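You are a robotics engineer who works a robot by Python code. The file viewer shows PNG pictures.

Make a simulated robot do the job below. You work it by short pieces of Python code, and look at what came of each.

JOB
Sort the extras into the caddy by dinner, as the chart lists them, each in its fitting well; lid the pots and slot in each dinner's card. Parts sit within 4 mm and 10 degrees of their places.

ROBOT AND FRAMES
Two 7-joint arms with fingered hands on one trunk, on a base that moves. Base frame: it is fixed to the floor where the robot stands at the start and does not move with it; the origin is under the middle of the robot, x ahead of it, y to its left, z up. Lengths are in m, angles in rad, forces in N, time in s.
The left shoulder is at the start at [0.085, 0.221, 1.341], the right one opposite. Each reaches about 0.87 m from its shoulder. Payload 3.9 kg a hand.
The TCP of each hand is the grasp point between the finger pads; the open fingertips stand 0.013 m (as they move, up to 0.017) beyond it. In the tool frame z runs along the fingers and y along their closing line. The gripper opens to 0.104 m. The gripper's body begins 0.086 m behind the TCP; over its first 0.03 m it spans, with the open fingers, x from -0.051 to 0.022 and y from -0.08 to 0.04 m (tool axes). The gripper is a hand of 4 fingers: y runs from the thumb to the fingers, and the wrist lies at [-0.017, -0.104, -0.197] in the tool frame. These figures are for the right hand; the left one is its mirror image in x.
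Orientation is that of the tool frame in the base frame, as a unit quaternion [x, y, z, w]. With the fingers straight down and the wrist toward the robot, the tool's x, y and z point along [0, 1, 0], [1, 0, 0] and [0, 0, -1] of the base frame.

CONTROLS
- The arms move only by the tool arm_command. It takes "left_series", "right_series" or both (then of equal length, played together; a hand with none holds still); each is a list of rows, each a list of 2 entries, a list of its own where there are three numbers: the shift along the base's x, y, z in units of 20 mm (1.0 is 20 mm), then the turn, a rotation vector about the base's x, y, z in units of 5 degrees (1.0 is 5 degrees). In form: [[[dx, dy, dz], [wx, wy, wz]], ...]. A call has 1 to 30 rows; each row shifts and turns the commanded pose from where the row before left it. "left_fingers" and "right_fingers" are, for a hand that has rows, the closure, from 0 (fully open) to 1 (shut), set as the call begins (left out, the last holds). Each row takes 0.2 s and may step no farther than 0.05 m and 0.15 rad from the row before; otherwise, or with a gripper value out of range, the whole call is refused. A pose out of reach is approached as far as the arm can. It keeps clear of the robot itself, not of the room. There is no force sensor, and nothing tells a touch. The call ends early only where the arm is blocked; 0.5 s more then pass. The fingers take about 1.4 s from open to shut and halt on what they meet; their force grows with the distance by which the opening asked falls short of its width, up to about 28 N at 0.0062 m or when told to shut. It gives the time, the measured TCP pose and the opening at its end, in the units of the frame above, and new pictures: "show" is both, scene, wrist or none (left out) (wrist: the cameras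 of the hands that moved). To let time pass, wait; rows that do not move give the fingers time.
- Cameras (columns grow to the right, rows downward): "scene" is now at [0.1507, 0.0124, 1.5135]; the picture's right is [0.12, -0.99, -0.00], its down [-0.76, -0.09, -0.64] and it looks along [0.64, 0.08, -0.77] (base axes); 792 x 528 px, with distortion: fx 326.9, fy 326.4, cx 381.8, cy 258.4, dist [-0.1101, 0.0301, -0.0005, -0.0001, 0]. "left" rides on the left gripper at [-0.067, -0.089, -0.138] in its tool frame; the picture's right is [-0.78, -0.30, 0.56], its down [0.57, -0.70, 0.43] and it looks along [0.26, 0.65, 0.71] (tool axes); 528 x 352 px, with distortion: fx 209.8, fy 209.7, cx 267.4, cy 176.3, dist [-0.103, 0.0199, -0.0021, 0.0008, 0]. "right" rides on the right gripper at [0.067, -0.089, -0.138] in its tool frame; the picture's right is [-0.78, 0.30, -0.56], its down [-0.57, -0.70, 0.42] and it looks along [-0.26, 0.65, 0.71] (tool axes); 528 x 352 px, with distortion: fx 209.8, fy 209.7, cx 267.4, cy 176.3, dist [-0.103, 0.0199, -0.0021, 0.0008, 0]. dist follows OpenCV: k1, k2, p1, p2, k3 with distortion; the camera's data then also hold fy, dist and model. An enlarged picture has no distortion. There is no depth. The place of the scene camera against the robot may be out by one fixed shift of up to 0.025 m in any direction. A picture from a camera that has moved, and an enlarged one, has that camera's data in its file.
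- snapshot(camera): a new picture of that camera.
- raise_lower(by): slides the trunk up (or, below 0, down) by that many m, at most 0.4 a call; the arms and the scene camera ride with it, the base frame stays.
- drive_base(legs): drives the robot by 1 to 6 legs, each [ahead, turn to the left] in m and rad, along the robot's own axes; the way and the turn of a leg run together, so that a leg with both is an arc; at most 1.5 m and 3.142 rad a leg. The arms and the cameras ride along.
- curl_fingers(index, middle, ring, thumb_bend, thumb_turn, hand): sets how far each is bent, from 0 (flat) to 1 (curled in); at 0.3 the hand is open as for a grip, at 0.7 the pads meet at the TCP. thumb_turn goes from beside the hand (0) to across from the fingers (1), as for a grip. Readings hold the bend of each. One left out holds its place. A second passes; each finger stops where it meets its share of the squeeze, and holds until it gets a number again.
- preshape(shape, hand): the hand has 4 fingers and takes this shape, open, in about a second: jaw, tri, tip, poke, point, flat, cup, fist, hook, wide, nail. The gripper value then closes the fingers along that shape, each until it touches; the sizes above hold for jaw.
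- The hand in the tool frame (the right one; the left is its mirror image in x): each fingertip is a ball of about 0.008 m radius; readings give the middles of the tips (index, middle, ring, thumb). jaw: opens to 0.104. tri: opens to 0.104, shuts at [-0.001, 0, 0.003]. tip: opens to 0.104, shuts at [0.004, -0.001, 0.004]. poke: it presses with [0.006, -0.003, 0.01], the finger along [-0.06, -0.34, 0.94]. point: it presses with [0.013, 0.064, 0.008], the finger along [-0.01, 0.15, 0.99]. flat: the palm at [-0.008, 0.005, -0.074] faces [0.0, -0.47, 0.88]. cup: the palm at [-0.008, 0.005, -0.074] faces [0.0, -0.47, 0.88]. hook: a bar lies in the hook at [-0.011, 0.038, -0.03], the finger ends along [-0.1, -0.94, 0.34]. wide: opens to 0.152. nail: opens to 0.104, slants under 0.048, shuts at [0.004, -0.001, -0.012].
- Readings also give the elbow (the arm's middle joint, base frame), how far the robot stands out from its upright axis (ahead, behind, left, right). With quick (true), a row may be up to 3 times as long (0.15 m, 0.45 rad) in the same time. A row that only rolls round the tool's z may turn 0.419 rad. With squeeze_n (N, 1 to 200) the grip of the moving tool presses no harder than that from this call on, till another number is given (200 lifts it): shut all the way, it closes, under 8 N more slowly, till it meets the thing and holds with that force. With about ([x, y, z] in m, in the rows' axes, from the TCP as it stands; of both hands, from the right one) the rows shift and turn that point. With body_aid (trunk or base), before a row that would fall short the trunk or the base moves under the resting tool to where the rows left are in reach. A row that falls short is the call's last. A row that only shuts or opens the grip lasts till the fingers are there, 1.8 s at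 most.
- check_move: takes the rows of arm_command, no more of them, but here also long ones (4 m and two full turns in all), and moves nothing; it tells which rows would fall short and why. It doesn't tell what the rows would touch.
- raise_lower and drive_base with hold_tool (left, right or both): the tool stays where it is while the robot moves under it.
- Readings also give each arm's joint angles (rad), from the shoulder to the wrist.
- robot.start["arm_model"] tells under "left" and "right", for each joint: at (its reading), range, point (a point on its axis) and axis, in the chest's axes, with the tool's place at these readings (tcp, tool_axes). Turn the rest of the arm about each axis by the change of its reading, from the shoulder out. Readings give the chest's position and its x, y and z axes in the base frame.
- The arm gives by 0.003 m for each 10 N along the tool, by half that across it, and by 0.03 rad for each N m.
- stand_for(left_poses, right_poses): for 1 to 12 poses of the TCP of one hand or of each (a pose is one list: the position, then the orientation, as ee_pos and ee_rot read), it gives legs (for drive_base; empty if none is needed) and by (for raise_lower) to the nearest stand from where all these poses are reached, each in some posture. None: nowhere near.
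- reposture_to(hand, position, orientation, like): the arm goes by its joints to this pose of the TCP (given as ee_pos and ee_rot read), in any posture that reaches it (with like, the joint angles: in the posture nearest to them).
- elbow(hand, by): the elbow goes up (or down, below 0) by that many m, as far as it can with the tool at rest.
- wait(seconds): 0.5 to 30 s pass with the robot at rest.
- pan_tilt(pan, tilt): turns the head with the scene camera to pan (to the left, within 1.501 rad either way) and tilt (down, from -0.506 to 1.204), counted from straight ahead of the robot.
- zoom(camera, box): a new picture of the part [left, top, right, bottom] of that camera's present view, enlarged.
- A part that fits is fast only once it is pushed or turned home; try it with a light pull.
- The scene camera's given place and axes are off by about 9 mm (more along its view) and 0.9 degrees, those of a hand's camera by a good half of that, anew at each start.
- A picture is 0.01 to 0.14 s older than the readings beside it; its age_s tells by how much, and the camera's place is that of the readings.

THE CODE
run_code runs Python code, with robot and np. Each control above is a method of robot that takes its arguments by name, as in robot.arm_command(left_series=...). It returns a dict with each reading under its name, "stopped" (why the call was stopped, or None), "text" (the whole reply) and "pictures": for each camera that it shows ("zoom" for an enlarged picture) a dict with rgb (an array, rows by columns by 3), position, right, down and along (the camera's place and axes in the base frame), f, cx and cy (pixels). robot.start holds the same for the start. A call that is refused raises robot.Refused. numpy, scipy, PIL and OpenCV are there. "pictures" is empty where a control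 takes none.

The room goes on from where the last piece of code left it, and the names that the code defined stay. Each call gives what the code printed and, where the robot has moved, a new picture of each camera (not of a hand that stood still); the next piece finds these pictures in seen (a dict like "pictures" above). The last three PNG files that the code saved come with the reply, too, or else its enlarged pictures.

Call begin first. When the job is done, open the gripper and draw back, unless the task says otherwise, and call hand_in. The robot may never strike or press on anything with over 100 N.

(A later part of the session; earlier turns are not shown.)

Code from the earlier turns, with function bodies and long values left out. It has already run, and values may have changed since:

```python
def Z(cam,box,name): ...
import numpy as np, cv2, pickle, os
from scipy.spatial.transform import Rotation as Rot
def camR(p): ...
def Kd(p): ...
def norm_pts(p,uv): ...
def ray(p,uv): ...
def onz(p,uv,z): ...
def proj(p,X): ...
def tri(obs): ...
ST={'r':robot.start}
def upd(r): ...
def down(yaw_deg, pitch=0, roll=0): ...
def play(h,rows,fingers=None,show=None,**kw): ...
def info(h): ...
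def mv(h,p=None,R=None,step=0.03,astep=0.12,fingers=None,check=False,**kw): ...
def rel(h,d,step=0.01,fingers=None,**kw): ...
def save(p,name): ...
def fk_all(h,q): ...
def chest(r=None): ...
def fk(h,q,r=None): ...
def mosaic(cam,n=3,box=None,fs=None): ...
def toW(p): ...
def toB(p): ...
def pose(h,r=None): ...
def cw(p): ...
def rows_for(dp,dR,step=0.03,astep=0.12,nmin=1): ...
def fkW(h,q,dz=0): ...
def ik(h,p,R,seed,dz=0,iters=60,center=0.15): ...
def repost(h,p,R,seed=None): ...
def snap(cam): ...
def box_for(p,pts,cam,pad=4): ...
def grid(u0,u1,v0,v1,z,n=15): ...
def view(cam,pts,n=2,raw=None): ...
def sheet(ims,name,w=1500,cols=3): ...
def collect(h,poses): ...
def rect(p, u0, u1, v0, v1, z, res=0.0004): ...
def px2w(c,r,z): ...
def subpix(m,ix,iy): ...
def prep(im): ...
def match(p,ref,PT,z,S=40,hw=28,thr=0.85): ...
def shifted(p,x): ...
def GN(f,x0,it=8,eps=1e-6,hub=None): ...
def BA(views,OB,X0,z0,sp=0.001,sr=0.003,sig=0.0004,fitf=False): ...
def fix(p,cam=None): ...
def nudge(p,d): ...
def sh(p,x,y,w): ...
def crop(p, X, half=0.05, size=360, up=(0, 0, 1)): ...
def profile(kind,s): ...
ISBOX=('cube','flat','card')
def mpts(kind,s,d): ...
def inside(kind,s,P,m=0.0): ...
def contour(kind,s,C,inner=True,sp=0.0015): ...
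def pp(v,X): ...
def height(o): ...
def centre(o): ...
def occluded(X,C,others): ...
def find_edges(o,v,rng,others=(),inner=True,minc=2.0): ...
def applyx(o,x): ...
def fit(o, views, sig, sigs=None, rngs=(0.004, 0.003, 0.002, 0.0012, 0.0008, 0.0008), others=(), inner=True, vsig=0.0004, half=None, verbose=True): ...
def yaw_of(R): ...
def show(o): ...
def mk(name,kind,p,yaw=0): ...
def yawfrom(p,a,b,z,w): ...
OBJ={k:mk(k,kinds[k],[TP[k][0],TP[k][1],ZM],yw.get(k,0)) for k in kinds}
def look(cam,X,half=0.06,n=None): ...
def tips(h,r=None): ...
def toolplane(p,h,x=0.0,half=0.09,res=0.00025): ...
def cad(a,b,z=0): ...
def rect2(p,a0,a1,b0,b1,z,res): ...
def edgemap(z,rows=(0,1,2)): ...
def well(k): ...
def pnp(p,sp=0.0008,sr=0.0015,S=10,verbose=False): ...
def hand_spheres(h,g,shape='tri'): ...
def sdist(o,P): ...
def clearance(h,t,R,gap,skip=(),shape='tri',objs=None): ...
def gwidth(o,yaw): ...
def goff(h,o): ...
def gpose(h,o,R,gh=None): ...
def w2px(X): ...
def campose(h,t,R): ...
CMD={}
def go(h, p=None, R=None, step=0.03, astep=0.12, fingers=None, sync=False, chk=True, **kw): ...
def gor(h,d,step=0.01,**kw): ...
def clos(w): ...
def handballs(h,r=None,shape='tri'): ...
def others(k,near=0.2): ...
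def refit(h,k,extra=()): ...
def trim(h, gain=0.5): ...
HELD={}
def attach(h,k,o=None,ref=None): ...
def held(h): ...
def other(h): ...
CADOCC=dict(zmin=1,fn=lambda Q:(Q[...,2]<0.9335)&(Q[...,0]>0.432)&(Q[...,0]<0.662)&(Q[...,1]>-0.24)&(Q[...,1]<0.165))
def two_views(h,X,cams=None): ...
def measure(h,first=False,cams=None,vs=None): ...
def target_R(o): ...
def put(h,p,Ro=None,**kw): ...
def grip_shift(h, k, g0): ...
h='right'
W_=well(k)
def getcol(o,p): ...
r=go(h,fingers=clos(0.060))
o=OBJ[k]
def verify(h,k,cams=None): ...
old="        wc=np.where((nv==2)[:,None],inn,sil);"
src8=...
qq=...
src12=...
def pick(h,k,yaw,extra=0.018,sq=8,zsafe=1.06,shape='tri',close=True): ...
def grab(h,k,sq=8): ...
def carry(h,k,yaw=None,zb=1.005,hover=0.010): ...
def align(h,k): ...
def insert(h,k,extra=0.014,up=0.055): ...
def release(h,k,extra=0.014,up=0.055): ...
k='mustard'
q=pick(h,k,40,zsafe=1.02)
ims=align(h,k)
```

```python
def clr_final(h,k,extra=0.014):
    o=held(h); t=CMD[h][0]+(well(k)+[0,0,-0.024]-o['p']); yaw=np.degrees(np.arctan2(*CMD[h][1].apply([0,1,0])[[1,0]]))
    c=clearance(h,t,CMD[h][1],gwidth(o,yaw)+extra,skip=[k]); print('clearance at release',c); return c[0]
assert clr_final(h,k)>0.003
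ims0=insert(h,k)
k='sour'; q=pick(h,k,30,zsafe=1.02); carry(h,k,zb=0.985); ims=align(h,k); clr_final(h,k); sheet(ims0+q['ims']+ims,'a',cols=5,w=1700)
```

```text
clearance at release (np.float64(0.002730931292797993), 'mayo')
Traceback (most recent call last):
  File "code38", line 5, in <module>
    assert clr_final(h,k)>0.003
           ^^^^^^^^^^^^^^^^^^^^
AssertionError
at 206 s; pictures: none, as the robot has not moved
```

```python
o=held(h); put(h,well(k)+[0,0,0.005],Rot.from_euler('z',15,degrees=True)*target_R(o),astep=0.06); q=measure(h)
assert clr_final(h,k)>0.003
ims0=insert(h,k)
k='sour'; q=pick(h,k,45,zsafe=1.02); carry(h,k,yaw=55,zb=0.985); ims=align(h,k); clr_final(h,k); sheet(ims0+q['ims']+ims,'a',cols=5,w=1700)
```

```text
go right [ 0.5586 -0.1939  0.9809] err [-1.8  1.2 -0.2 -0.   0.2 -0.1] w 0.0368
pnp right 23 [ 0.4 -0.4  0.  -1.1 -0.6 -1.2] rms 0.04
pnp left 23 [ 0.3  0.3 -0.7 -0.4 -0.1  0.9] rms 0.03
mustard p [ 0.5566 -0.1952  0.9398] yaw 15.0 lean(deg u,v) [-0.3 -0.1] s [23.1 46. ] inl [109, 106] sd [0.2 0.2 0.2 7.3 5.2 0. ]
  vs well (mm) [0.9 0.1 5.8] moved in fit [0.9 0.1 0.8]
clearance at release (np.float64(0.015178680667542884), 'mayo')
 go right [ 0.5579 -0.1939  0.9771] err [-0.  -1.4 -0.3  0.1  0.2 -0.1] w 0.0368
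 go right [ 0.5579 -0.1939  0.9651] err [-0.6 -0.2 -0.8  0.1  0.3 -0.1] w 0.0371
mustard p [ 0.5545 -0.1965  0.924 ] yaw 15.0 lean(deg u,v) [0.6 0.5] s [23.1 46. ] inl [66, 77] sd [0.4 0.5 0.5 9.2 7.7 0. ]
  mid check [-1.2 -1.2 -0. ]
 go right [ 0.5579 -0.1939  0.9511] err [ 0.7 -0.  -1.   0.1  0.3 -0.1] w 0.0371
 go right [ 0.5579 -0.1939  0.9511] err [ 0.6  0.2 -0.7  0.1  0.3 -0.1] w 0.06
 go right [ 0.5579 -0.1939  1.0061] err [ 0.  -0.3  0.7  0.2  0.2 -0.1] w 0.0601
pnp right 26 [ 0.5 -0.3 -0.   0.9  0.4 -0.5] rms 0.05
pnp left 23 [ 0.3  0.4 -0.7 -0.7 -0.   0.8] rms 0.04
mustard p [ 0.5554 -0.1954  0.9096] yaw 15.0 lean(deg u,v) [-0.2 -0.1] s [23.1 46. ] inl [94, 109] sd [0.2 0.2 0.2 8.1 8.4 0. ]
  PLACED vs well (mm) [ -0.4  -0.1 -24.4] top z 0.9556
clearance (np.float64(0.037999448451551926), 'lid2')
 go right [ 0.558  -0.1941  1.02  ] err [ 0.5 -1.4 -0.9  0.2  0.3 -0. ] w 0.0601
 go right [ 0.6179 -0.5586  1.02  ] err [-1.2 -0.8 -0.5  0.   0.   0.3] w 0.0633
 go right [ 0.6179 -0.5586  0.9878] err [-0.   1.  -0.5 -0.2 -0.   0.1] w 0.0633
sour p [ 0.6196 -0.5575  0.9068] yaw 0.0 lean(deg u,v) [0. 0.] s [23.1 46. ] inl [132] sd [0.2 0.2 0.  0.  0.  0. ]
  shift [0.7 0.9 0. ]
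 go right [ 0.6186 -0.5577  0.9603] err [ 1.1 -1.3 -0.   0.   0.  -0.1] w 0.0633
 go right [ 0.6186 -0.5577  0.9483] err [ 0.1 -0.2 -0.9 -0.   0.2 -0.1] w 0.0633
 go right [ 0.6186 -0.5578  0.948 ] err [ 0.2  0.1 -0.3 -0.   0.1 -0.1] w 0.037
 go right [ 0.6186 -0.5578  0.948 ] err [ 0.2  0.  -0.4 -0.   0.1 -0.1] w 0.0375
  tips [[0.0089, 0.026, 0.0043], [-0.0109, 0.026, 0.0044], [-0.0302, -0.0064, -0.0626], [-0.0001, -0.0298, 0.0029]]
  expected slide [-0.6 -0.6  0. ]
 go right [ 0.6186 -0.5578  0.964 ] err [ 0.2 -1.   1.2 -0.2  0.1 -0.1] w 0.0375
 go right [ 0.6186 -0.5578  1.0262] err [ 0.7 -0.4  0.3 -0.2  0.1 -0.1] w 0.0371
 go right [ 0.4813 -0.196   1.0262] err [ 0.2  1.9 -0.4  0.1  0.1 -0.1] w 0.0371
 go right [ 0.4813 -0.196   0.9852] err [-0.9  1.8 -1.7  0.4  0.2 -0.1] w 0.0371
right t 228.3 pos [ 0.4805 -0.1942  0.9835] yaw 54.9 z [-0.0038  0.0061 -1.    ] w 0.0371 q [0.806, 1.611, -1.457, 2.4, 0.922, -0.396, 0.271] elb [0.4269, -0.6188, 1.3564]
pnp right 9 [-0.4  0.2 -0.1  0.1  0.3  0.1] rms 0.04
pnp left 22 [ 0.4  0.4 -0.9 -0.8  0.4  0.7] rms 0.04
sour p [ 0.4805 -0.1964  0.9425] yaw 10.0 lean(deg u,v) [0.8 0.4] s [23.1 46. ] inl [78, 111] sd [0.2 0.2 0.2 7.5 4.9 0. ]
  vs well (mm) [-1.2 -0.3  8.5] moved in fit [-1.2 -0.3 -1.5]
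 go right [ 0.4819 -0.196   0.9807] err [-0.1  1.  -0.5 -0.1  0.  -0.1] w 0.0371
pnp right 9 [-0.1  0.6  0.6  0.8 -0.1 -0.1] rms 0.05
pnp left 22 [ 0.4  0.5 -0.9 -0.9  0.3  0.8] rms 0.04
sour p [ 0.482  -0.1968  0.9388] yaw 10.0 lean(deg u,v) [-0.2  0.4] s [23.1 46. ] inl [77, 111] sd [0.2 0.2 0.2 7.2 4.7 0. ]
  vs well (mm) [ 0.3 -0.6  4.8] moved in fit [ 0.3 -0.6  0.8]
clearance at release (np.float64(0.017097416739035837), 'mustard')
at 229 s; pictures: scene, right, a.png
```

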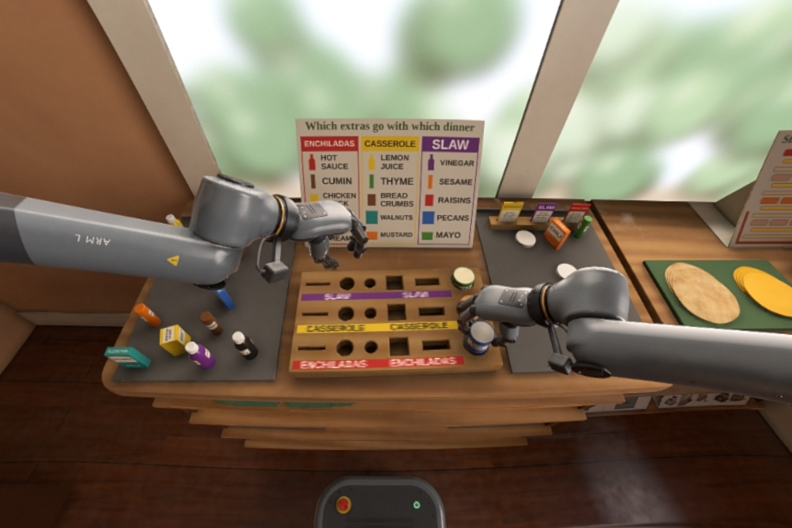

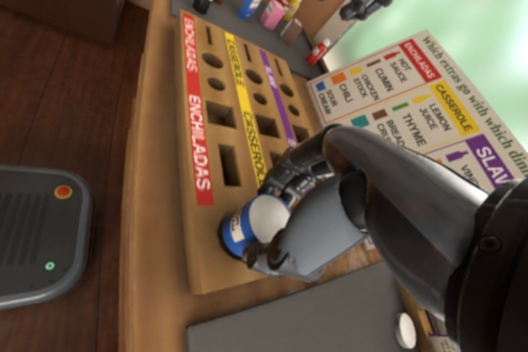

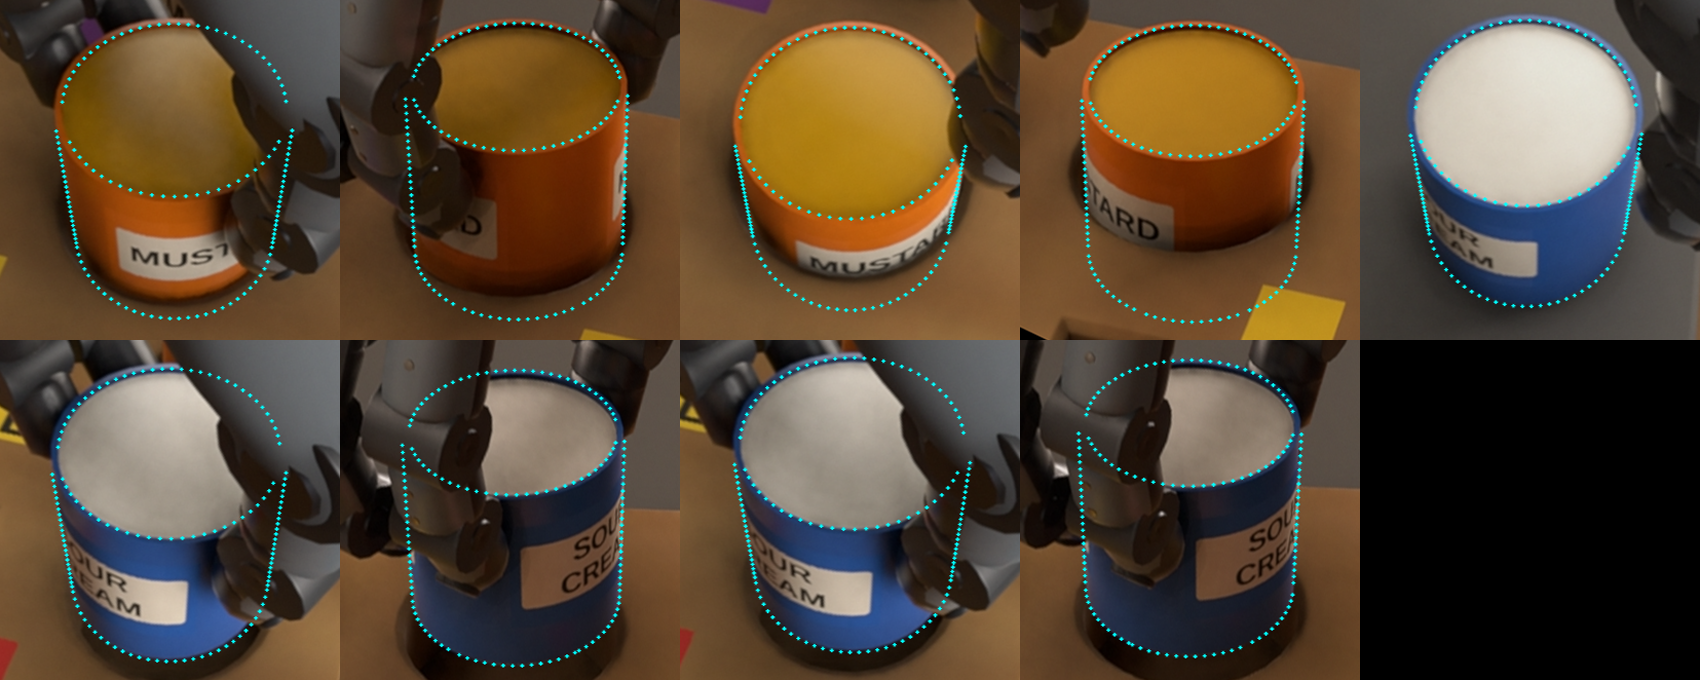

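```python
ims0=insert(h,k); sheet(ims0,'a',cols=4,w=1400)
def reach(h,p,yaw,dx,dz,pitch=0):
    best=-1
    for seed in([0.5,1.2,-0.3,1.8,0.6,-1.0,1.0],[1.5,1.4,-1.9,1.6,1.2,-0.6,0.8]):
        q,e,mg=ik(h,np.array(p)-[dx,0,0],down(yaw,pitch),seed,dz)
        if e<0.0005: best=max(best,mg)
    return best
P_=lambda k,z=0.965:[*OBJ[k]['p'][:2],z]; Wp=lambda k,z=0.965:[*well(k)[:2],z]
tests=[('right',P_('chili'),-67),('right',Wp('chili'),0),('right',P_('thyme'),-90),('right',P_('thyme'),-75),('right',Wp('thyme'),0),('right',P_('cardE',.975),0),('right',P_('cardC',.975),0),('right',Wp('cardE',.975),0),('right',Wp('cardS',.975),0),('right',P_('lid1',.92),0),
 ('left',P_('hot'),0),('left',P_('lemon'),15),('left',P_('bread'),68),('left',P_('bread'),-112),('left',P_('raisins'),32),('left',P_('raisins'),-58),('left',P_('chicken'),18),('left',P_('chicken'),-71),('left',Wp('chicken'),0),('left',Wp('hot'),0),('left',Wp('walnuts'),0),('left',Wp('pecans'),0),('left',Wp('pecans',1.07),0)]
for hh,p,y in tests:
    print(hh,np.round(p,2),y,' | '.join(' '.join('%5.2f'%reach(hh,p,y,dx,dz) for dz in(0.05,0,-0.07,-0.14)) for dx in(0,0.04)))
```

```text
go right [ 0.4818 -0.1957  0.978 ] err [-0.2  0.2  0.2  0.  -0.2 -0.2] w 0.0371
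 go right [ 0.4818 -0.1957  0.966 ] err [-0.9  0.1 -0.1  0.  -0.2 -0.2] w 0.0371
sour p [ 0.4811 -0.196   0.924 ] yaw 10.0 lean(deg u,v) [ 0.2 -1.1] s [23.1 46. ] inl [55, 57] sd [0.4 0.5 0.5 8.9 7.7 0. ]
  mid check [-0.7  0.2  0. ]
 go right [ 0.4818 -0.1957  0.952 ] err [ 1.4  0.3 -0.1  0.  -0.2 -0.2] w 0.0385
 go right [ 0.4818 -0.1957  0.952 ] err [ 1.4  0.4  0.2  0.  -0.2 -0.2] w 0.0598
 go right [ 0.4818 -0.1957  1.007 ] err [-0.3  1.1 -0.8 -0.   0.2 -0.1] w 0.0596
pnp right 17 [ 0.3 -0.1  0.7  1.5  0.9  0.6] rms 0.08
pnp left 22 [ 0.3  0.5 -0.9 -1.   0.3  0.8] rms 0.05
sour p [ 0.4826 -0.1964  0.9094] yaw 10.0 lean(deg u,v) [0.2 0.3] s [23.1 46. ] inl [65, 91] sd [0.2 0.2 0.2 6.9 8.3 0. ]
  PLACED vs well (mm) [  0.8  -0.2 -24.6] top z 0.9554
right [ 0.76 -0.46  0.96] -67  0.83  0.75  0.68  0.62 |  0.77  0.71  0.65  0.59
right [ 0.48 -0.12  0.96] 0  0.32  0.20  0.07 -1.00 |  0.25  0.14  0.03 -1.00
right [ 0.78 -0.54  0.96] -90 -1.00 -1.00 -1.00 -1.00 | -1.00  0.53  0.59  0.52
right [ 0.78 -0.54  0.96] -75 -1.00 -1.00  0.58  0.68 |  0.59  0.81  0.71  0.64
right [0.55 0.01 0.96] 0  0.61  0.52  0.37  0.25 |  0.58  0.43  0.27  0.13
right [ 0.82 -0.53  0.98] 0 -1.00 -1.00 -1.00 -1.00 | -1.00  0.61  0.85  0.94
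right [ 0.82 -0.35  0.98] 0  0.81  0.99  1.14  1.10 |  1.13  1.21  1.09  1.02
right [0.48 0.12 0.98] 0  0.45  0.36  0.42  0.33 |  0.39  0.33  0.34  0.25
right [0.63 0.12 0.98] 0  0.57  0.64  0.62  0.64 |  0.59  0.56  0.57  0.60
right [ 0.77 -0.39  0.92] 0  0.95  1.13  1.17  1.06 |  1.20  1.15  1.00  0.89
left [0.82 0.29 0.96] 0  1.01  1.16  1.17  1.09 |  1.21  1.11  0.98  0.90
left [0.79 0.5  0.96] 15  0.67  0.89  1.06  1.14 |  1.03  1.18  1.17  1.10
left [0.73 0.34 0.96] 68  0.58  0.53  0.50  0.47 |  0.52  0.49  0.47  0.44
left [0.73 0.34 0.96] -112 -1.00 -1.00 -1.00 -1.00 | -1.00 -1.00  0.29  0.24
left [0.72 0.43 0.96] 32  1.10  0.98  0.88  0.80 |  0.97  0.85  0.71  0.63
left [0.72 0.43 0.96] -58 -1.00  0.72  0.68  0.62 |  0.80  0.78  0.73  0.68
left [0.49 0.4  0.96] 18  0.39  0.25  0.11  0.02 |  0.33  0.19  0.02 -1.00
left [0.49 0.4  0.96] -71  0.72  0.63  0.54  0.50 |  0.63  0.52  0.42  0.38
left [ 0.48 -0.05  0.96] 0  0.55  0.43  0.21  0.09 |  0.56  0.46  0.31 -1.00
left [0.48 0.06 0.96] 0  0.39  0.28  0.16 -1.00 |  0.32  0.22  0.11  0.00
left [ 0.55 -0.12  0.96] 0  0.55  0.49  0.50  0.48 |  0.49  0.41  0.44  0.37
left [ 0.63 -0.12  0.96] 0  0.63  0.63  0.61  0.62 |  0.62  0.55  0.55  0.58
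left [ 0.63 -0.12  1.07] 0  0.61  0.61  0.63  0.64 |  0.54  0.56  0.55  0.54
at 235 s; pictures: scene, right, a.png
```

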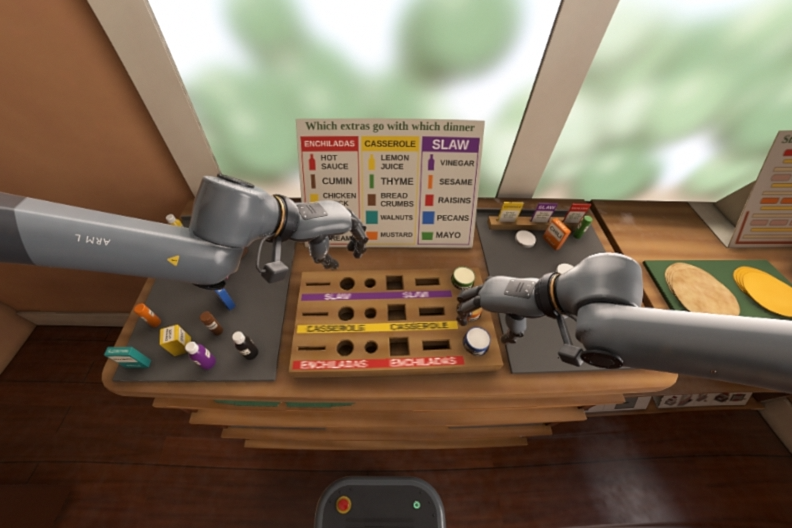

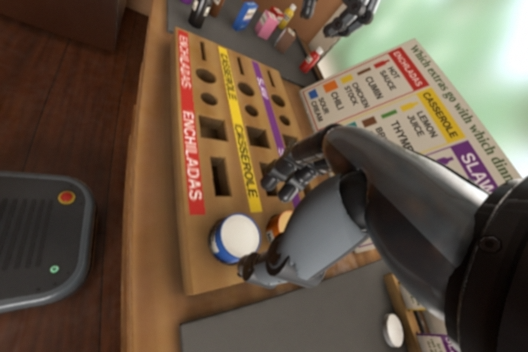

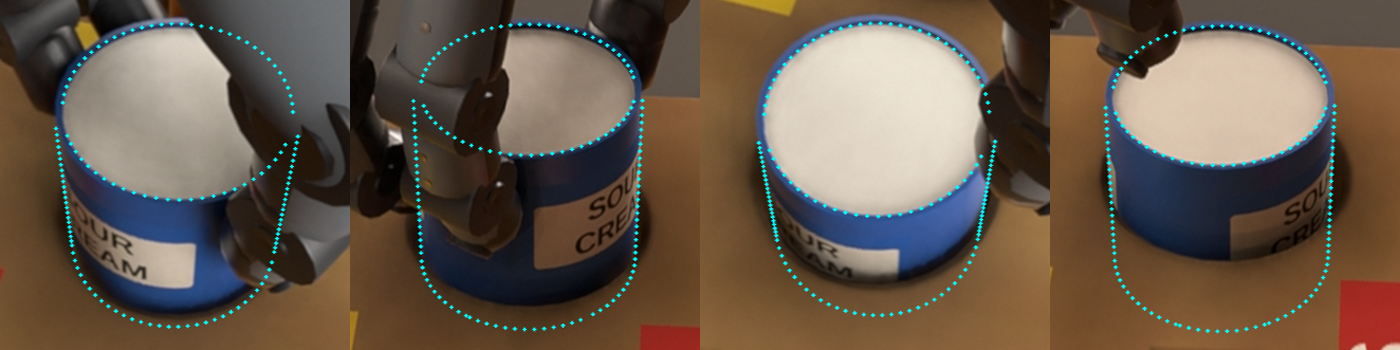

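```python
def goff(h,o):
    r=o['s'][0]+.008; y=0 if o['kind'] in ISBOX else (r-np.sqrt(r*r-.0103**2))/2
    return np.array([0.0005 if h=='left' else -0.0005,y-0.0013,0.0035])
go('left',[0.58,0.14,1.09],down(-55,10))
k='chili'; q=pick(h,k,-66.9,zsafe=1.04); info(h)
p3=look(h,centre(q),0.055); sheet(q['ims']+[crop(p3,centre(q),0.05,450)],'a',cols=2,w=900)
```

```text
go left [0.58 0.14 1.09] err [ 1.1 -0.5 -0.1  0.2 -0.3 -0.4] w 0.0239
clearance (np.float64(0.025891957507595542), 'thyme')
 go right [ 0.4817 -0.1951  1.04  ] err [-0.3 -1.3  0.2 -0.   0.1 -0. ] w 0.0602
 go right [ 0.7608 -0.4584  1.04  ] err [ 0.6  2.4  0.8 -0.   0.1  0.1] w 0.0342
 go right [ 0.7608 -0.4584  1.0078] err [ 1.  -1.7 -1.3 -0.   0.1  0. ] w 0.0342
chili p [ 0.7597 -0.4575  0.9068] yaw -67.6 lean(deg u,v) [0. 0.] s [15.7 49.7 66. ] inl [198] sd [0.1 0.2 0.  0.  0.  5.6]
  shift [-0.2 -0.   0. ]
 go right [ 0.7606 -0.4585  0.9763] err [ 0.7  0.8  0.9 -0.1 -0.1 -0.1] w 0.0342
 go right [ 0.7606 -0.4585  0.9643] err [ 0.1  0.4 -0.6 -0.1 -0.1 -0.1] w 0.0342
 go right [ 0.7607 -0.4583  0.9641] err [-0.   0.2 -0.3 -0.1 -0.1 -0.1] w 0.0113
 go right [ 0.7607 -0.4583  0.9641] err [ 0.1  0.2 -0.4 -0.1 -0.1 -0.1] w 0.0114
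  tips [[0.0079, 0.0132, 0.0039], [-0.0115, 0.0134, 0.0038], [-0.0305, -0.0057, -0.0631], [-0.0002, -0.0158, 0.0035]]
  expected slide [ 0. -0.  0.]
right t 246.0 pos [ 0.7608 -0.4582  0.9637] yaw -67.6 z [ 0.0021 -0.0018 -1.    ] w 0.0114 q [0.946, 0.874, -1.187, 1.052, 0.714, -1.25, 1.738] elb [0.5381, -0.4827, 1.2478]
at 246 s; pictures: scene, right, left, a.png
```

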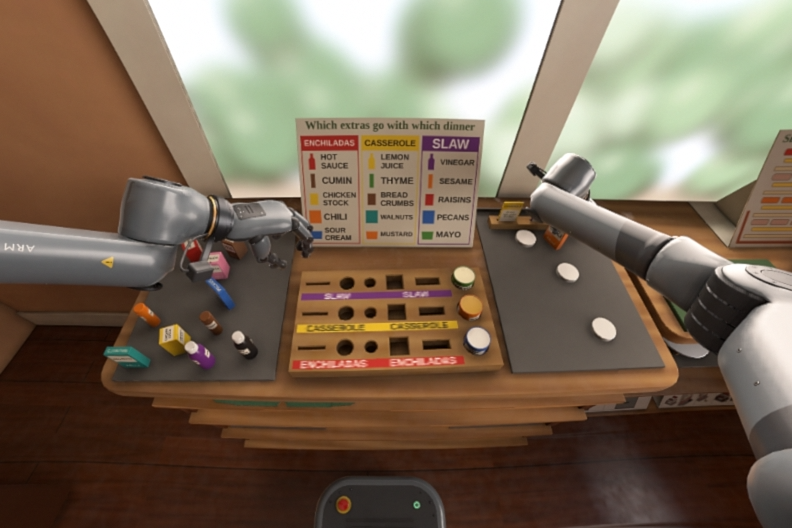

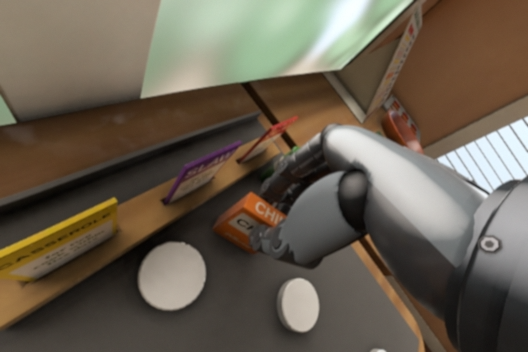

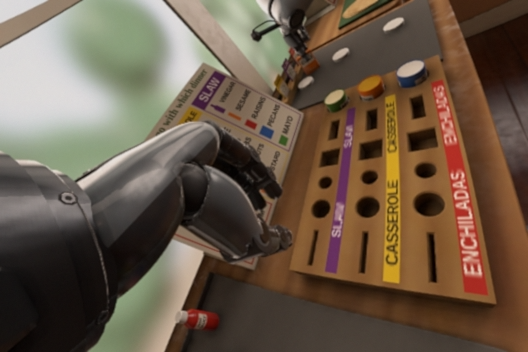

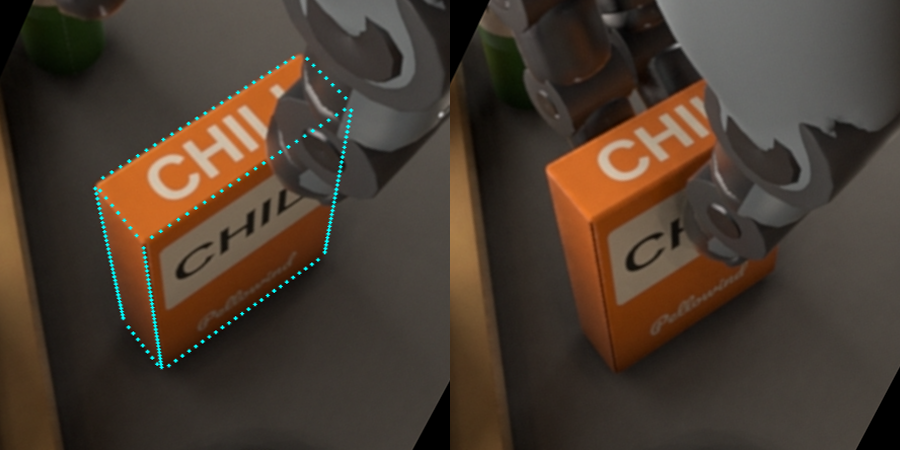

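```python
carry(h,k,yaw=0,zb=0.995); ims=align(h,k); clr_final(h,k); sheet(ims,'a',cols=4,w=1700)
```

```text
go right [ 0.7607 -0.4583  0.9801] err [-0.7 -0.3  0.6 -0.1 -0.1 -0.1] w 0.0114
 go right [ 0.7607 -0.4583  1.0523] err [-1.1 -0.7  0.1 -0.1 -0.2  0.2] w 0.0114
 go right [ 0.4819 -0.1176  1.0523] err [-0.2  1.  -0.9  0.5 -0.  -0.1] w 0.0114
 go right [ 0.4819 -0.1176  1.0013] err [-0.9 -0.8 -0.   0.5 -0.  -0.1] w 0.0114
right t 253.6 pos [ 0.481  -0.1184  1.0013] yaw 0.6 z [ 0.001   0.0084 -1.    ] w 0.0114 q [0.098, 0.761, -0.874, 2.416, -0.021, -1.501, 1.087] elb [0.3642, -0.5346, 1.1159]
pnp right 18 [ 0.9 -0.1  0.2 -0.7 -0.4  0.3] rms 0.04
pnp left 21 [ 0.5 -0.6 -0.3 -1.6 -0.7  0.2] rms 0.05
chili p [ 0.479  -0.1172  0.9443] yaw -0.1 lean(deg u,v) [0.9 0.9] s [15.7 49.7 66. ] inl [166, 221] sd [0.1 0.2 0.3 4.2 2.1 3.1]
  vs well (mm) [-1.8  1.1 10.3] moved in fit [-1.8  1.1  0.3]
 go right [ 0.4828 -0.1196  0.9951] err [-0.8  0.5 -0.6  0.2  0.1  0. ] w 0.0114
pnp right 18 [ 0.3 -1.2 -0.2 -1.7  0.7  1.2] rms 0.04
pnp left 20 [ 0.6 -0.6 -0.1 -1.5 -0.8  0.2] rms 0.05
chili p [ 0.4802 -0.1178  0.9374] yaw 0.7 lean(deg u,v) [0.1 0.1] s [15.7 49.7 66. ] inl [169, 212] sd [0.1 0.2 0.3 4.2 2.1 3. ]
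  vs well (mm) [-0.6  0.5  3.4] moved in fit [-0.6  0.5 -0.6]
clearance at release (np.float64(0.03969768657715315), 'sour')
at 254 s; pictures: scene, right, a.png
```

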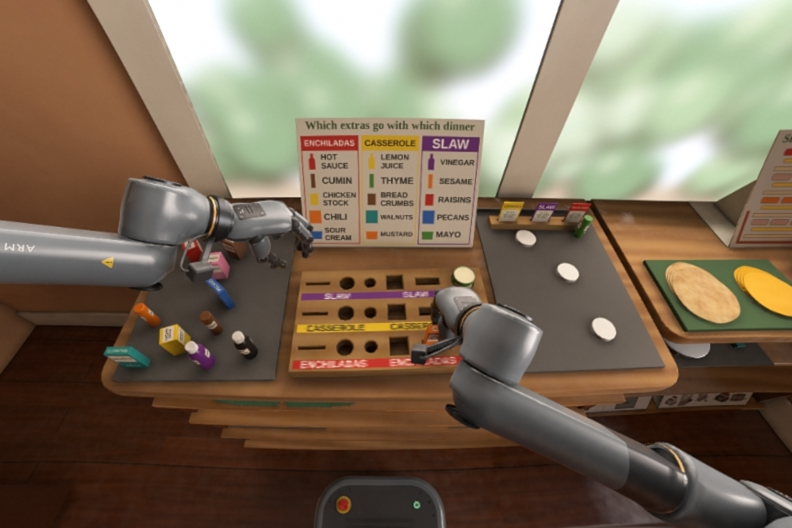

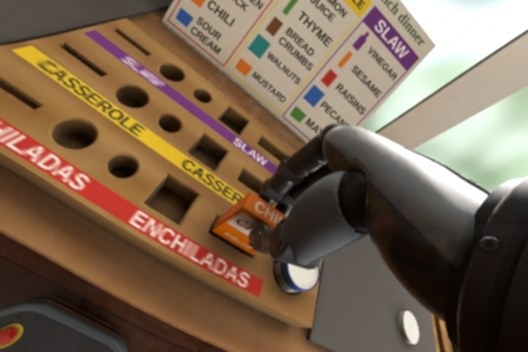

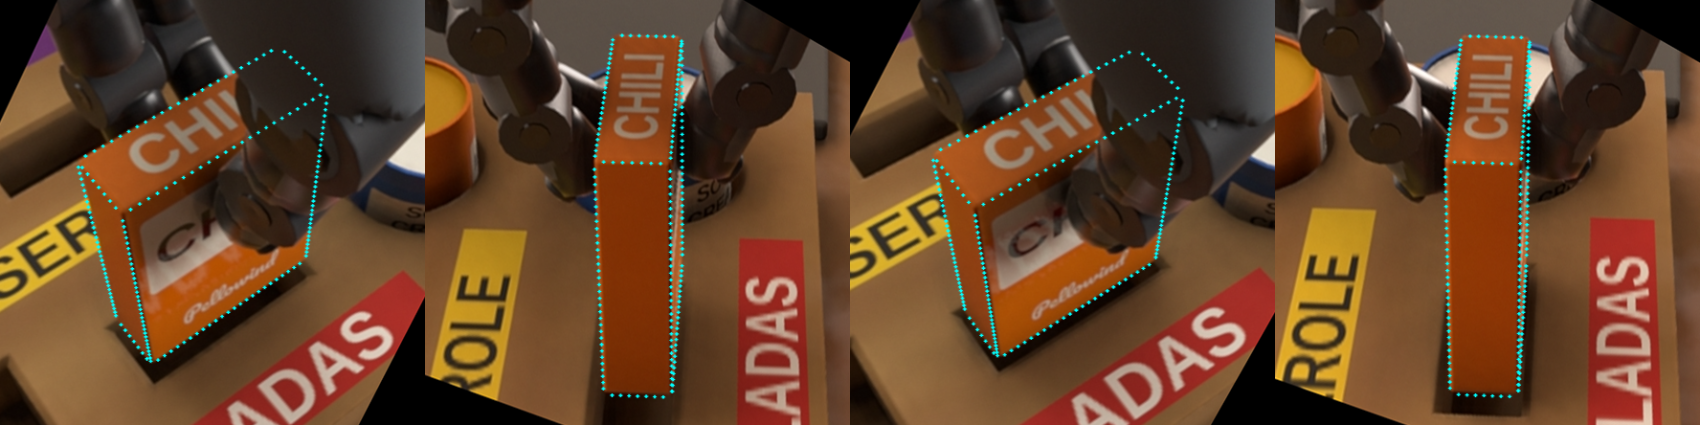

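```python
ims0=insert(h,k)
go('right',[0.50,-0.20,1.08],down(30))
r=repost('right',[0.58,-0.34,1.09],down(55,10),[1.0,1.4,-1.4,2.0,1.2,-0.6,0.3]); CMD['right']=pose('right'); go('right',fingers=0.75)
h='left'; k='pecans'; q=pick(h,k,-40.7,zsafe=1.06); info(h)
carry(h,k,yaw=0,zb=1.005); ims=align(h,k); clr_final(h,k); sheet(ims0+q['ims']+ims,'a',cols=5,w=1700)
```

```text
go right [ 0.4833 -0.1203  0.9936] err [-0.7 -0.4 -0.   0.   0.2 -0. ] w 0.0107
 go right [ 0.4833 -0.1203  0.9816] err [-0.4 -0.8  0.7 -0.1 -0.2 -0.2] w 0.0105
chili p [ 0.4795 -0.1164  0.9243] yaw 0.5 lean(deg u,v) [ 0.2 -0.7] s [15.7 49.7 66. ] inl [101, 156] sd [0.4 0.5 0.6 5.1 3.9 4.2]
  mid check [-1.3  1.8  0.3]
 go right [ 0.4833 -0.1203  0.9676] err [ 0.5 -0.1  1.1 -0.1 -0.2 -0. ] w 0.0105
 go right [ 0.4833 -0.1203  0.9676] err [ 0.5 -0.1  1.2 -0.  -0.1 -0. ] w 0.0278
 go right [ 0.4833 -0.1203  1.0226] err [-1.2 -0.  -0.3 -0.  -0.1 -0.1] w 0.0278
pnp right 22 [ 0.7  0.2 -0.4  0.2  0.8 -0.2] rms 0.04
pnp left 19 [ 0.5 -0.5 -0.2 -1.5 -0.8  0.2] rms 0.06
chili p [ 0.4807 -0.1188  0.9095] yaw 0.9 lean(deg u,v) [-0.1  0.4] s [15.7 49.7 66. ] inl [100, 161] sd [0.2 0.2 0.3 6.2 5.1 3.4]
  PLACED vs well (mm) [ -0.1  -0.5 -24.5] top z 0.9755
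 go right [ 0.5  -0.2   1.08] err [ 0.3 -0.1  1.7  0.   0.  -0.1] w 0.0278
ik [ 0.0518  1.4039 -0.0691  1.9546  1.9239 -0.9506 -0.736 ] 2.9897545828492603e-16 0.5586519752449564
right t 264.4 pos [ 0.5801 -0.3396  1.0903] yaw 55.1 z [ 0.1027  0.1438 -0.9843] w 0.029 q [0.037, 1.36, -0.04, 1.957, 1.885, -0.977, -0.731] elb [0.3764, -0.637, 1.276]
 go right [ 0.5801 -0.3396  1.0903] err [ 0.5 -1.5 -0.5  0.1 -0.1  0.1] w 0.0282
clearance (np.float64(0.029763006228618955), 'cumin')
 go left [0.5993 0.3288 1.06  ] err [ 0.3 -0.1 -1.3 -0.3 -0.2 -0.2] w 0.0312
 go left [0.5993 0.3288 1.0078] err [-0.7 -1.8 -0.7 -0.1 -0.1 -0.2] w 0.0312
pecans p [0.5992 0.3296 0.9068] yaw -40.7 lean(deg u,v) [0. 0.] s [15.7 49.7 66. ] inl [192] sd [0.2 0.1 0.  0.  0.  6.6]
  shift [ 0.5 -0.5  0. ]
 go left [0.5998 0.3283 0.9763] err [ 0.4  1.1  0.2  0.4 -0.2  0.2] w 0.0312
 go left [0.5998 0.3283 0.9643] err [-1.4 -1.2  0.4  0.3 -0.1  0.4] w 0.0312
 go left [0.5994 0.328  0.9644] err [-0.8 -0.8  0.3  0.2 -0.1  0.3] w 0.0105
 go left [0.5994 0.328  0.9644] err [-0.9 -0.9  0.2  0.2 -0.1  0.3] w 0.0109
  tips [[-0.0079, 0.0149, 0.0041], [0.0113, 0.0137, 0.0034], [0.0304, -0.0065, -0.061], [0.0003, -0.0134, 0.0032]]
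  expected slide [ 1.9 -1.6 -0. ]
left t 272.1 pos [0.5985 0.3271 0.9646] yaw -40.2 z [ 0.0026  0.005  -1.    ] w 0.0109 q [1.272, 1.574, -2.063, 1.724, -0.237, 0.244, 1.627] elb [0.2371, 0.3533, 1.3815]
 go left [0.5994 0.328  0.9804] err [ 0.4  0.4  0.2  0.2 -0.1  0.3] w 0.0109
 go left [0.5994 0.328  1.0626] err [ 0.2 -0.1 -0.3  0.4  0.2 -0.3] w 0.0109
Traceback (most recent call last):
  File "code43", line 6, in <module>
    carry(h,k,yaw=0,zb=1.005); ims=align(h,k); clr_final(h,k); sheet(ims0+q['ims']+ims,'a',cols=5,w=1700)
    ~~~~~^^^^^^^^^^^^^^^^^^^^
RuntimeError: left hand would fall short: row 10, 11, 12, 13, 14, 15, 16, 17, 18 (row 10: joint 5, 7 at its end (1 is at the shoulder); short by 0.015 m and 0.035 rad; another posture of the arm reaches the last pose; with body_aid the robot looks for a place from which the rows are in reach)
left fingertips at the last pose, as now bent (base frame): [[0.743, -0.148, 1.058], [0.738, -0.13, 1.058], [0.715, -0.116, 1.126], [0.714, -0.147, 1.059]]
at 274 s; pictures: scene, right, left, 642_zoom.png, 644_zoom.png, 654_zoom.png
```

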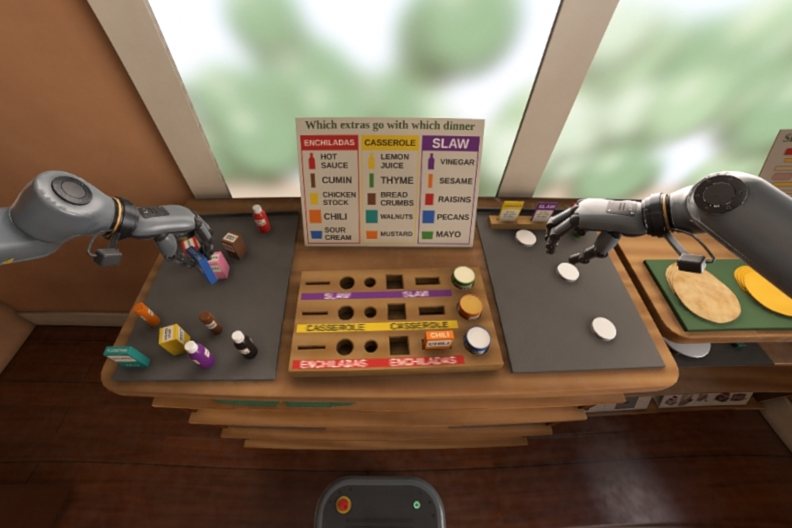

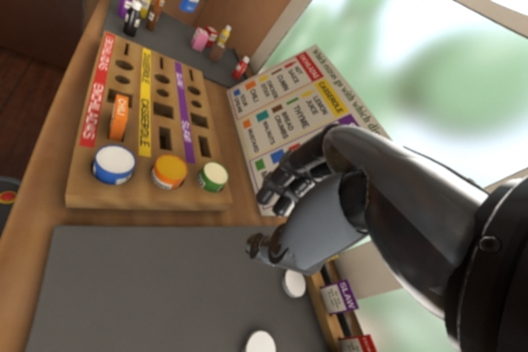

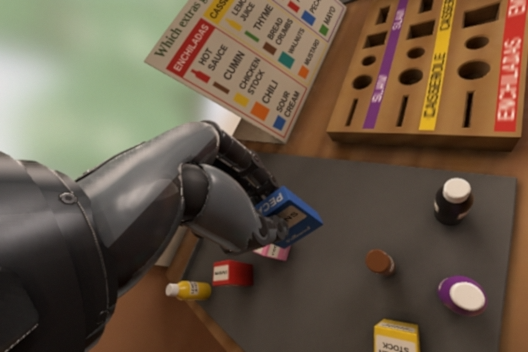

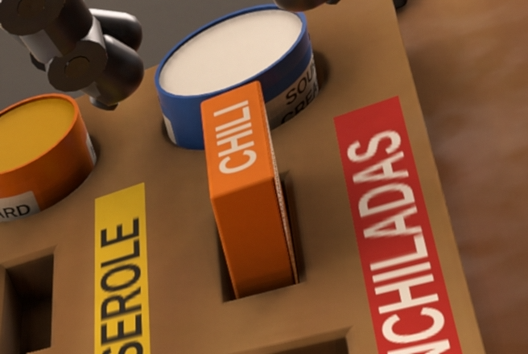

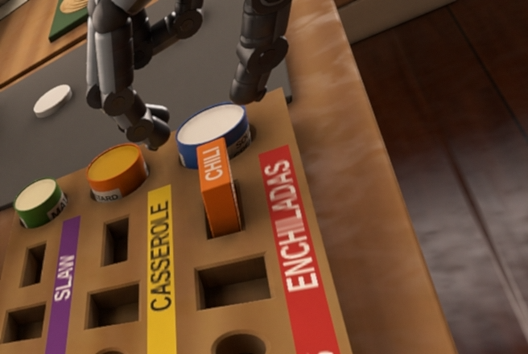

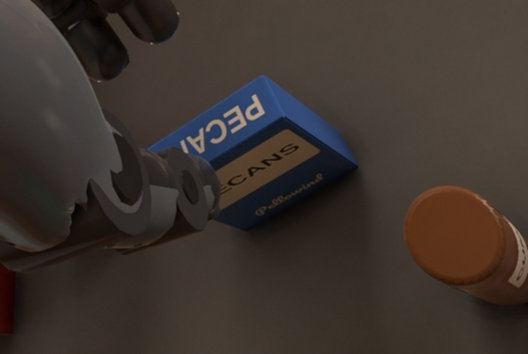

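```python
info(h); r=upd(robot.elbow(hand='left',by=-0.12)); info(h); print(pose(h)[0]-CMD[h][0])
o=held(h); W_=well(k)
print(mv(h,[W_[0],W_[1],1.062],down(0.7),check=True))
```

```text
left t 274.3 pos [0.5996 0.3279 1.0623] yaw -40.8 z [-0.0024  0.0076 -1.    ] w 0.0109 q [1.606, 1.735, -2.169, 1.773, -0.634, 0.463, 2.059] elb [0.2051, 0.3487, 1.4236]
left t 277.0 pos [0.5999 0.3283 1.0615] yaw -40.8 z [-0.0043  0.007  -1.    ] w 0.0107 q [0.161, 1.456, -0.342, 1.658, -1.304, 0.859, 2.447] elb [0.1681, 0.3541, 1.2984]
[ 0.0005  0.0003 -0.0011]
left hand would fall short: row 8, 9, 10, 11, 12, 13, 14, 15 (row 8: joint 5, 7 at its end (1 is at the shoulder); short by 0.006 m and 0.017 rad; another posture of the arm reaches the last pose; with body_aid the robot looks for a place from which the rows are in reach)
left fingertips at the last pose, as now bent (base frame): [[0.742, -0.148, 1.058], [0.738, -0.129, 1.058], [0.714, -0.116, 1.126], [0.714, -0.147, 1.059]]
at 277 s; pictures: scene
```

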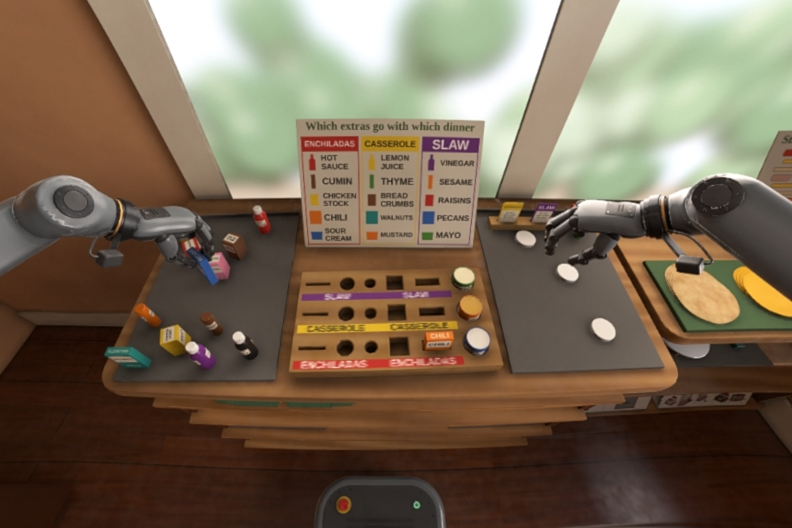

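```python
go(h,[0.58,0.33,1.16],step=0.02); info(h)
q0=np.array(ST['r']['left_joint angles'])
def sim(h,q0,q1):
    out=[]
    for t in np.linspace(0,1,11):
        p,R,pts=fkW(h,q0+(q1-q0)*t); out.append(np.r_[p,np.degrees(np.arccos(-R[2,2]))])
    return np.array(out)
for p,y in(([0.58,0.33,1.16],0),([0.56,0.2,1.16],0),([0.58,0.33,1.16],25)):
    q1,e,mg=ik(h,p,down(y),[0.5,1.2,-0.5,1.8,0.6,-1.0,1.0]); print(q1,mg); print(np.round(sim(h,q0,q1),3).T)
```

```text
go left [0.58 0.33 1.16] err [-0.2 -0.3 -0.8  0.4  0.2 -0.3] w 0.0075
left t 278.4 pos [0.5798 0.3297 1.1592] yaw -40.8 z [-0.0024  0.0076 -1.    ] w 0.0075 q [-0.017, 1.693, -0.072, 1.761, -1.094, 0.92, 2.482] elb [0.1467, 0.3514, 1.3705]
[-0.2222  1.6117  0.1744  2.3211  1.1054 -1.0464  0.8593] 0.19217185155464112
code45:7: RuntimeWarning: invalid value encountered in arccos
  p,R,pts=fkW(h,q0+(q1-q0)*t); out.append(np.r_[p,np.degrees(np.arccos(-R[2,2]))])
[[ 0.579  0.605  0.629  0.651  0.671  0.686  0.693  0.689  0.67   0.633  0.58 ]
 [ 0.33   0.284  0.256  0.247  0.256  0.275  0.299  0.32   0.333  0.336  0.33 ]
 [ 1.159  1.203  1.25   1.293  1.323  1.335  1.325  1.296  1.253  1.205  1.16 ]
 [ 0.464 14.555 27.818 38.414 45.35  47.843 45.573 38.815 28.322 15.059    nan]]
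[ 0.4665  1.4704 -0.5006  2.5133  0.891  -1.3344  1.2156] 0.0
[[ 0.579  0.608  0.631  0.651  0.668  0.681  0.687  0.681  0.659  0.619  0.561]
 [ 0.33   0.27   0.227  0.203  0.196  0.199  0.205  0.209  0.208  0.204  0.201]
 [ 1.159  1.201  1.249  1.292  1.322  1.333  1.322  1.292  1.249  1.202  1.16 ]
 [ 0.464 15.588 29.678 40.884 48.187 50.778 48.339 41.185 30.108 16.071    nan]]
[ 0.1284  1.7421 -0.2198  2.3779  0.9693 -1.2394  1.4455] 0.13537233115804348
[[ 0.579  0.607  0.632  0.655  0.674  0.69   0.698  0.694  0.674  0.636  0.58 ]
 [ 0.33   0.281  0.248  0.234  0.237  0.252  0.273  0.295  0.312  0.324  0.33 ]
 [ 1.159  1.202  1.248  1.289  1.318  1.33   1.32   1.292  1.251  1.204  1.16 ]
 [ 0.464 14.22  27.076 37.366 44.248 47.002 45.247 39.073 28.987 15.713    nan]]
at 278 s; pictures: scene, left
```

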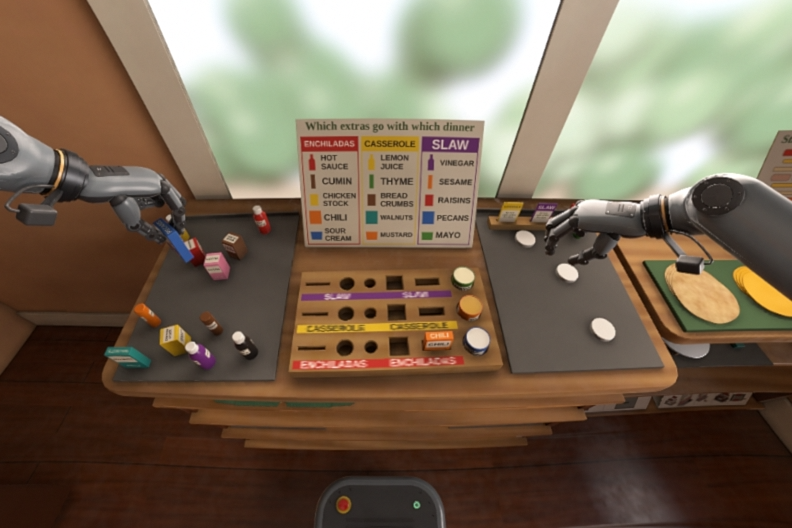

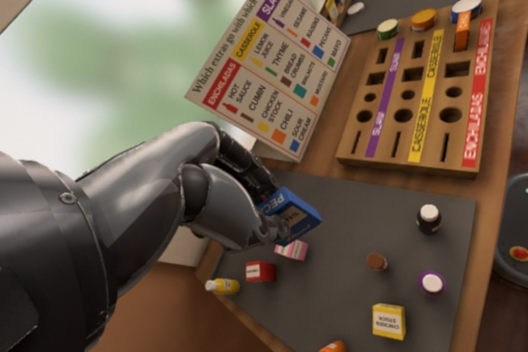

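```python
print(ST['r']['left_fingertips'],ST['r']['left_bend'])
r=upd(robot.wait(seconds=0.5)); print(r['left_fingertips'],r['left_width'])
o=held(h); p1=look('left',centre(o),0.055); p2=look('scene',centre(o),0.055)
q=fit(o,[p1,p2],[.003,.003,.003,.06,.06,.06],others=handballs(h),vsig=[0.0003,0.002]); print((q['p']-o['p'])*1000); sheet(q['ims'],'a',cols=2,w=1000)
```

```text
[[-0.0083, 0.0136, 0.0035], [0.0113, 0.0137, 0.0034], [0.0308, -0.0056, -0.0637], [0.0002, -0.014, 0.004]] [0.65, 0.66, 1.0, 0.68, 1.0]
[[-0.0083, 0.0136, 0.0035], [0.0113, 0.0137, 0.0034], [0.0308, -0.0056, -0.0637], [0.0002, -0.014, 0.004]] 0.0078
pecans p [0.5806 0.3305 1.0992] yaw -38.5 lean(deg u,v) [0.8 0. ] s [15.7 49.7 66. ] inl [171, 177] sd [0.6 0.3 0.8 3.3 3.9 3.7]
[-1.0871  0.5    -3.2078]
at 279 s; pictures: scene, a.png
```

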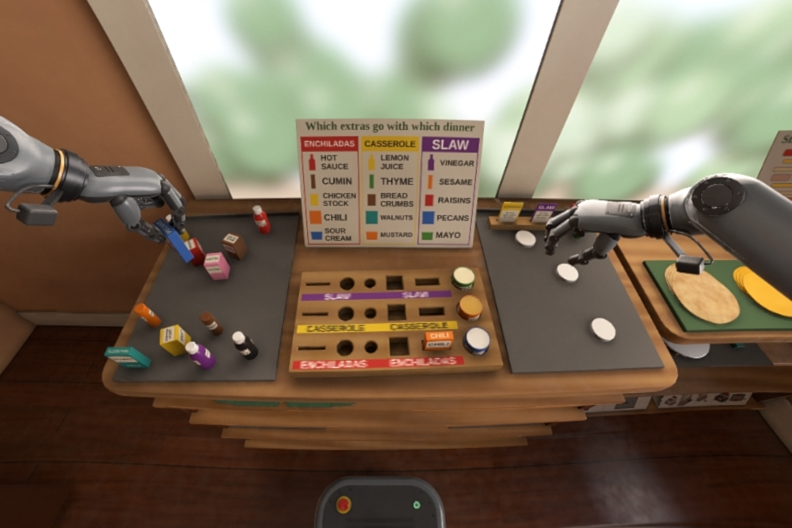

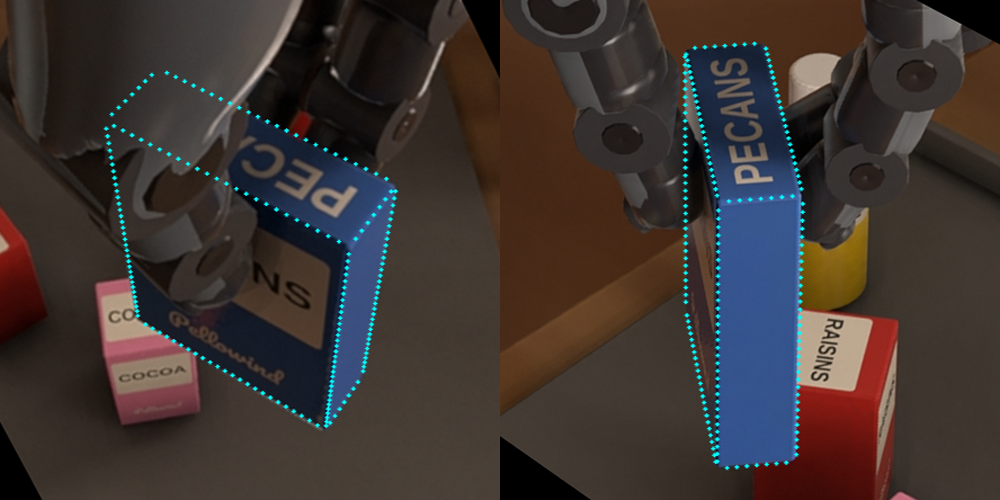

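```python
OBJ[k]=q; attach(h,k)
r=repost(h,[0.58,0.33,1.16],down(0),[0.5,1.2,-0.5,1.8,0.6,-1.0,1.0]); CMD[h]=pose(h); print(r['left_fingertips'])
o=held(h); p1=look('left',centre(o),0.055)
q=fit(o,[p1],[.002,.002,.002,.06,.06,.06],others=handballs(h),vsig=[0.0003]); print((q['p']-o['p'])*1000); 
W_=well(k); Ro=target_R(o); put(h,[W_[0],W_[1],1.01],Ro,step=0.025); put(h,W_+[0,0,0.011],Ro,step=0.015); info(h)
ims=align(h,k); clr_final(h,k); sheet(q['ims']+ims,'a',cols=5,w=1700)
```

```text
ik [-0.2217  1.6124  0.1738  2.3212  1.1054 -1.0461  0.8598] 1.0167715748834605e-16 0.19205890626680144
Traceback (most recent call last):
  File "code47", line 3, in <module>
    r=repost(h,[0.58,0.33,1.16],down(0),[0.5,1.2,-0.5,1.8,0.6,-1.0,1.0]); CMD[h]=pose(h); print(r['left_fingertips'])
  File "code12", line 6, in repost
    r=upd(robot.reposture_to(hand=h,position=list(map(float,toB(p))),orientation=list(map(float,(WR*R).as_quat())),like=list(map(float,q))))
          ~~~~~~~~~~~~~~~~~~^^^^^^^^^^^^^^^^^^^^^^^^^^^^^^^^^^^^^^^^^^^^^^^^^^^^^^^^^^^^^^^^^^^^^^^^^^^^^^^^^^^^^^^^^^^^^^^^^^^^^^^^^^^^^^^
Refused: it found no way there; nothing moved
at 279 s; pictures: scene
```

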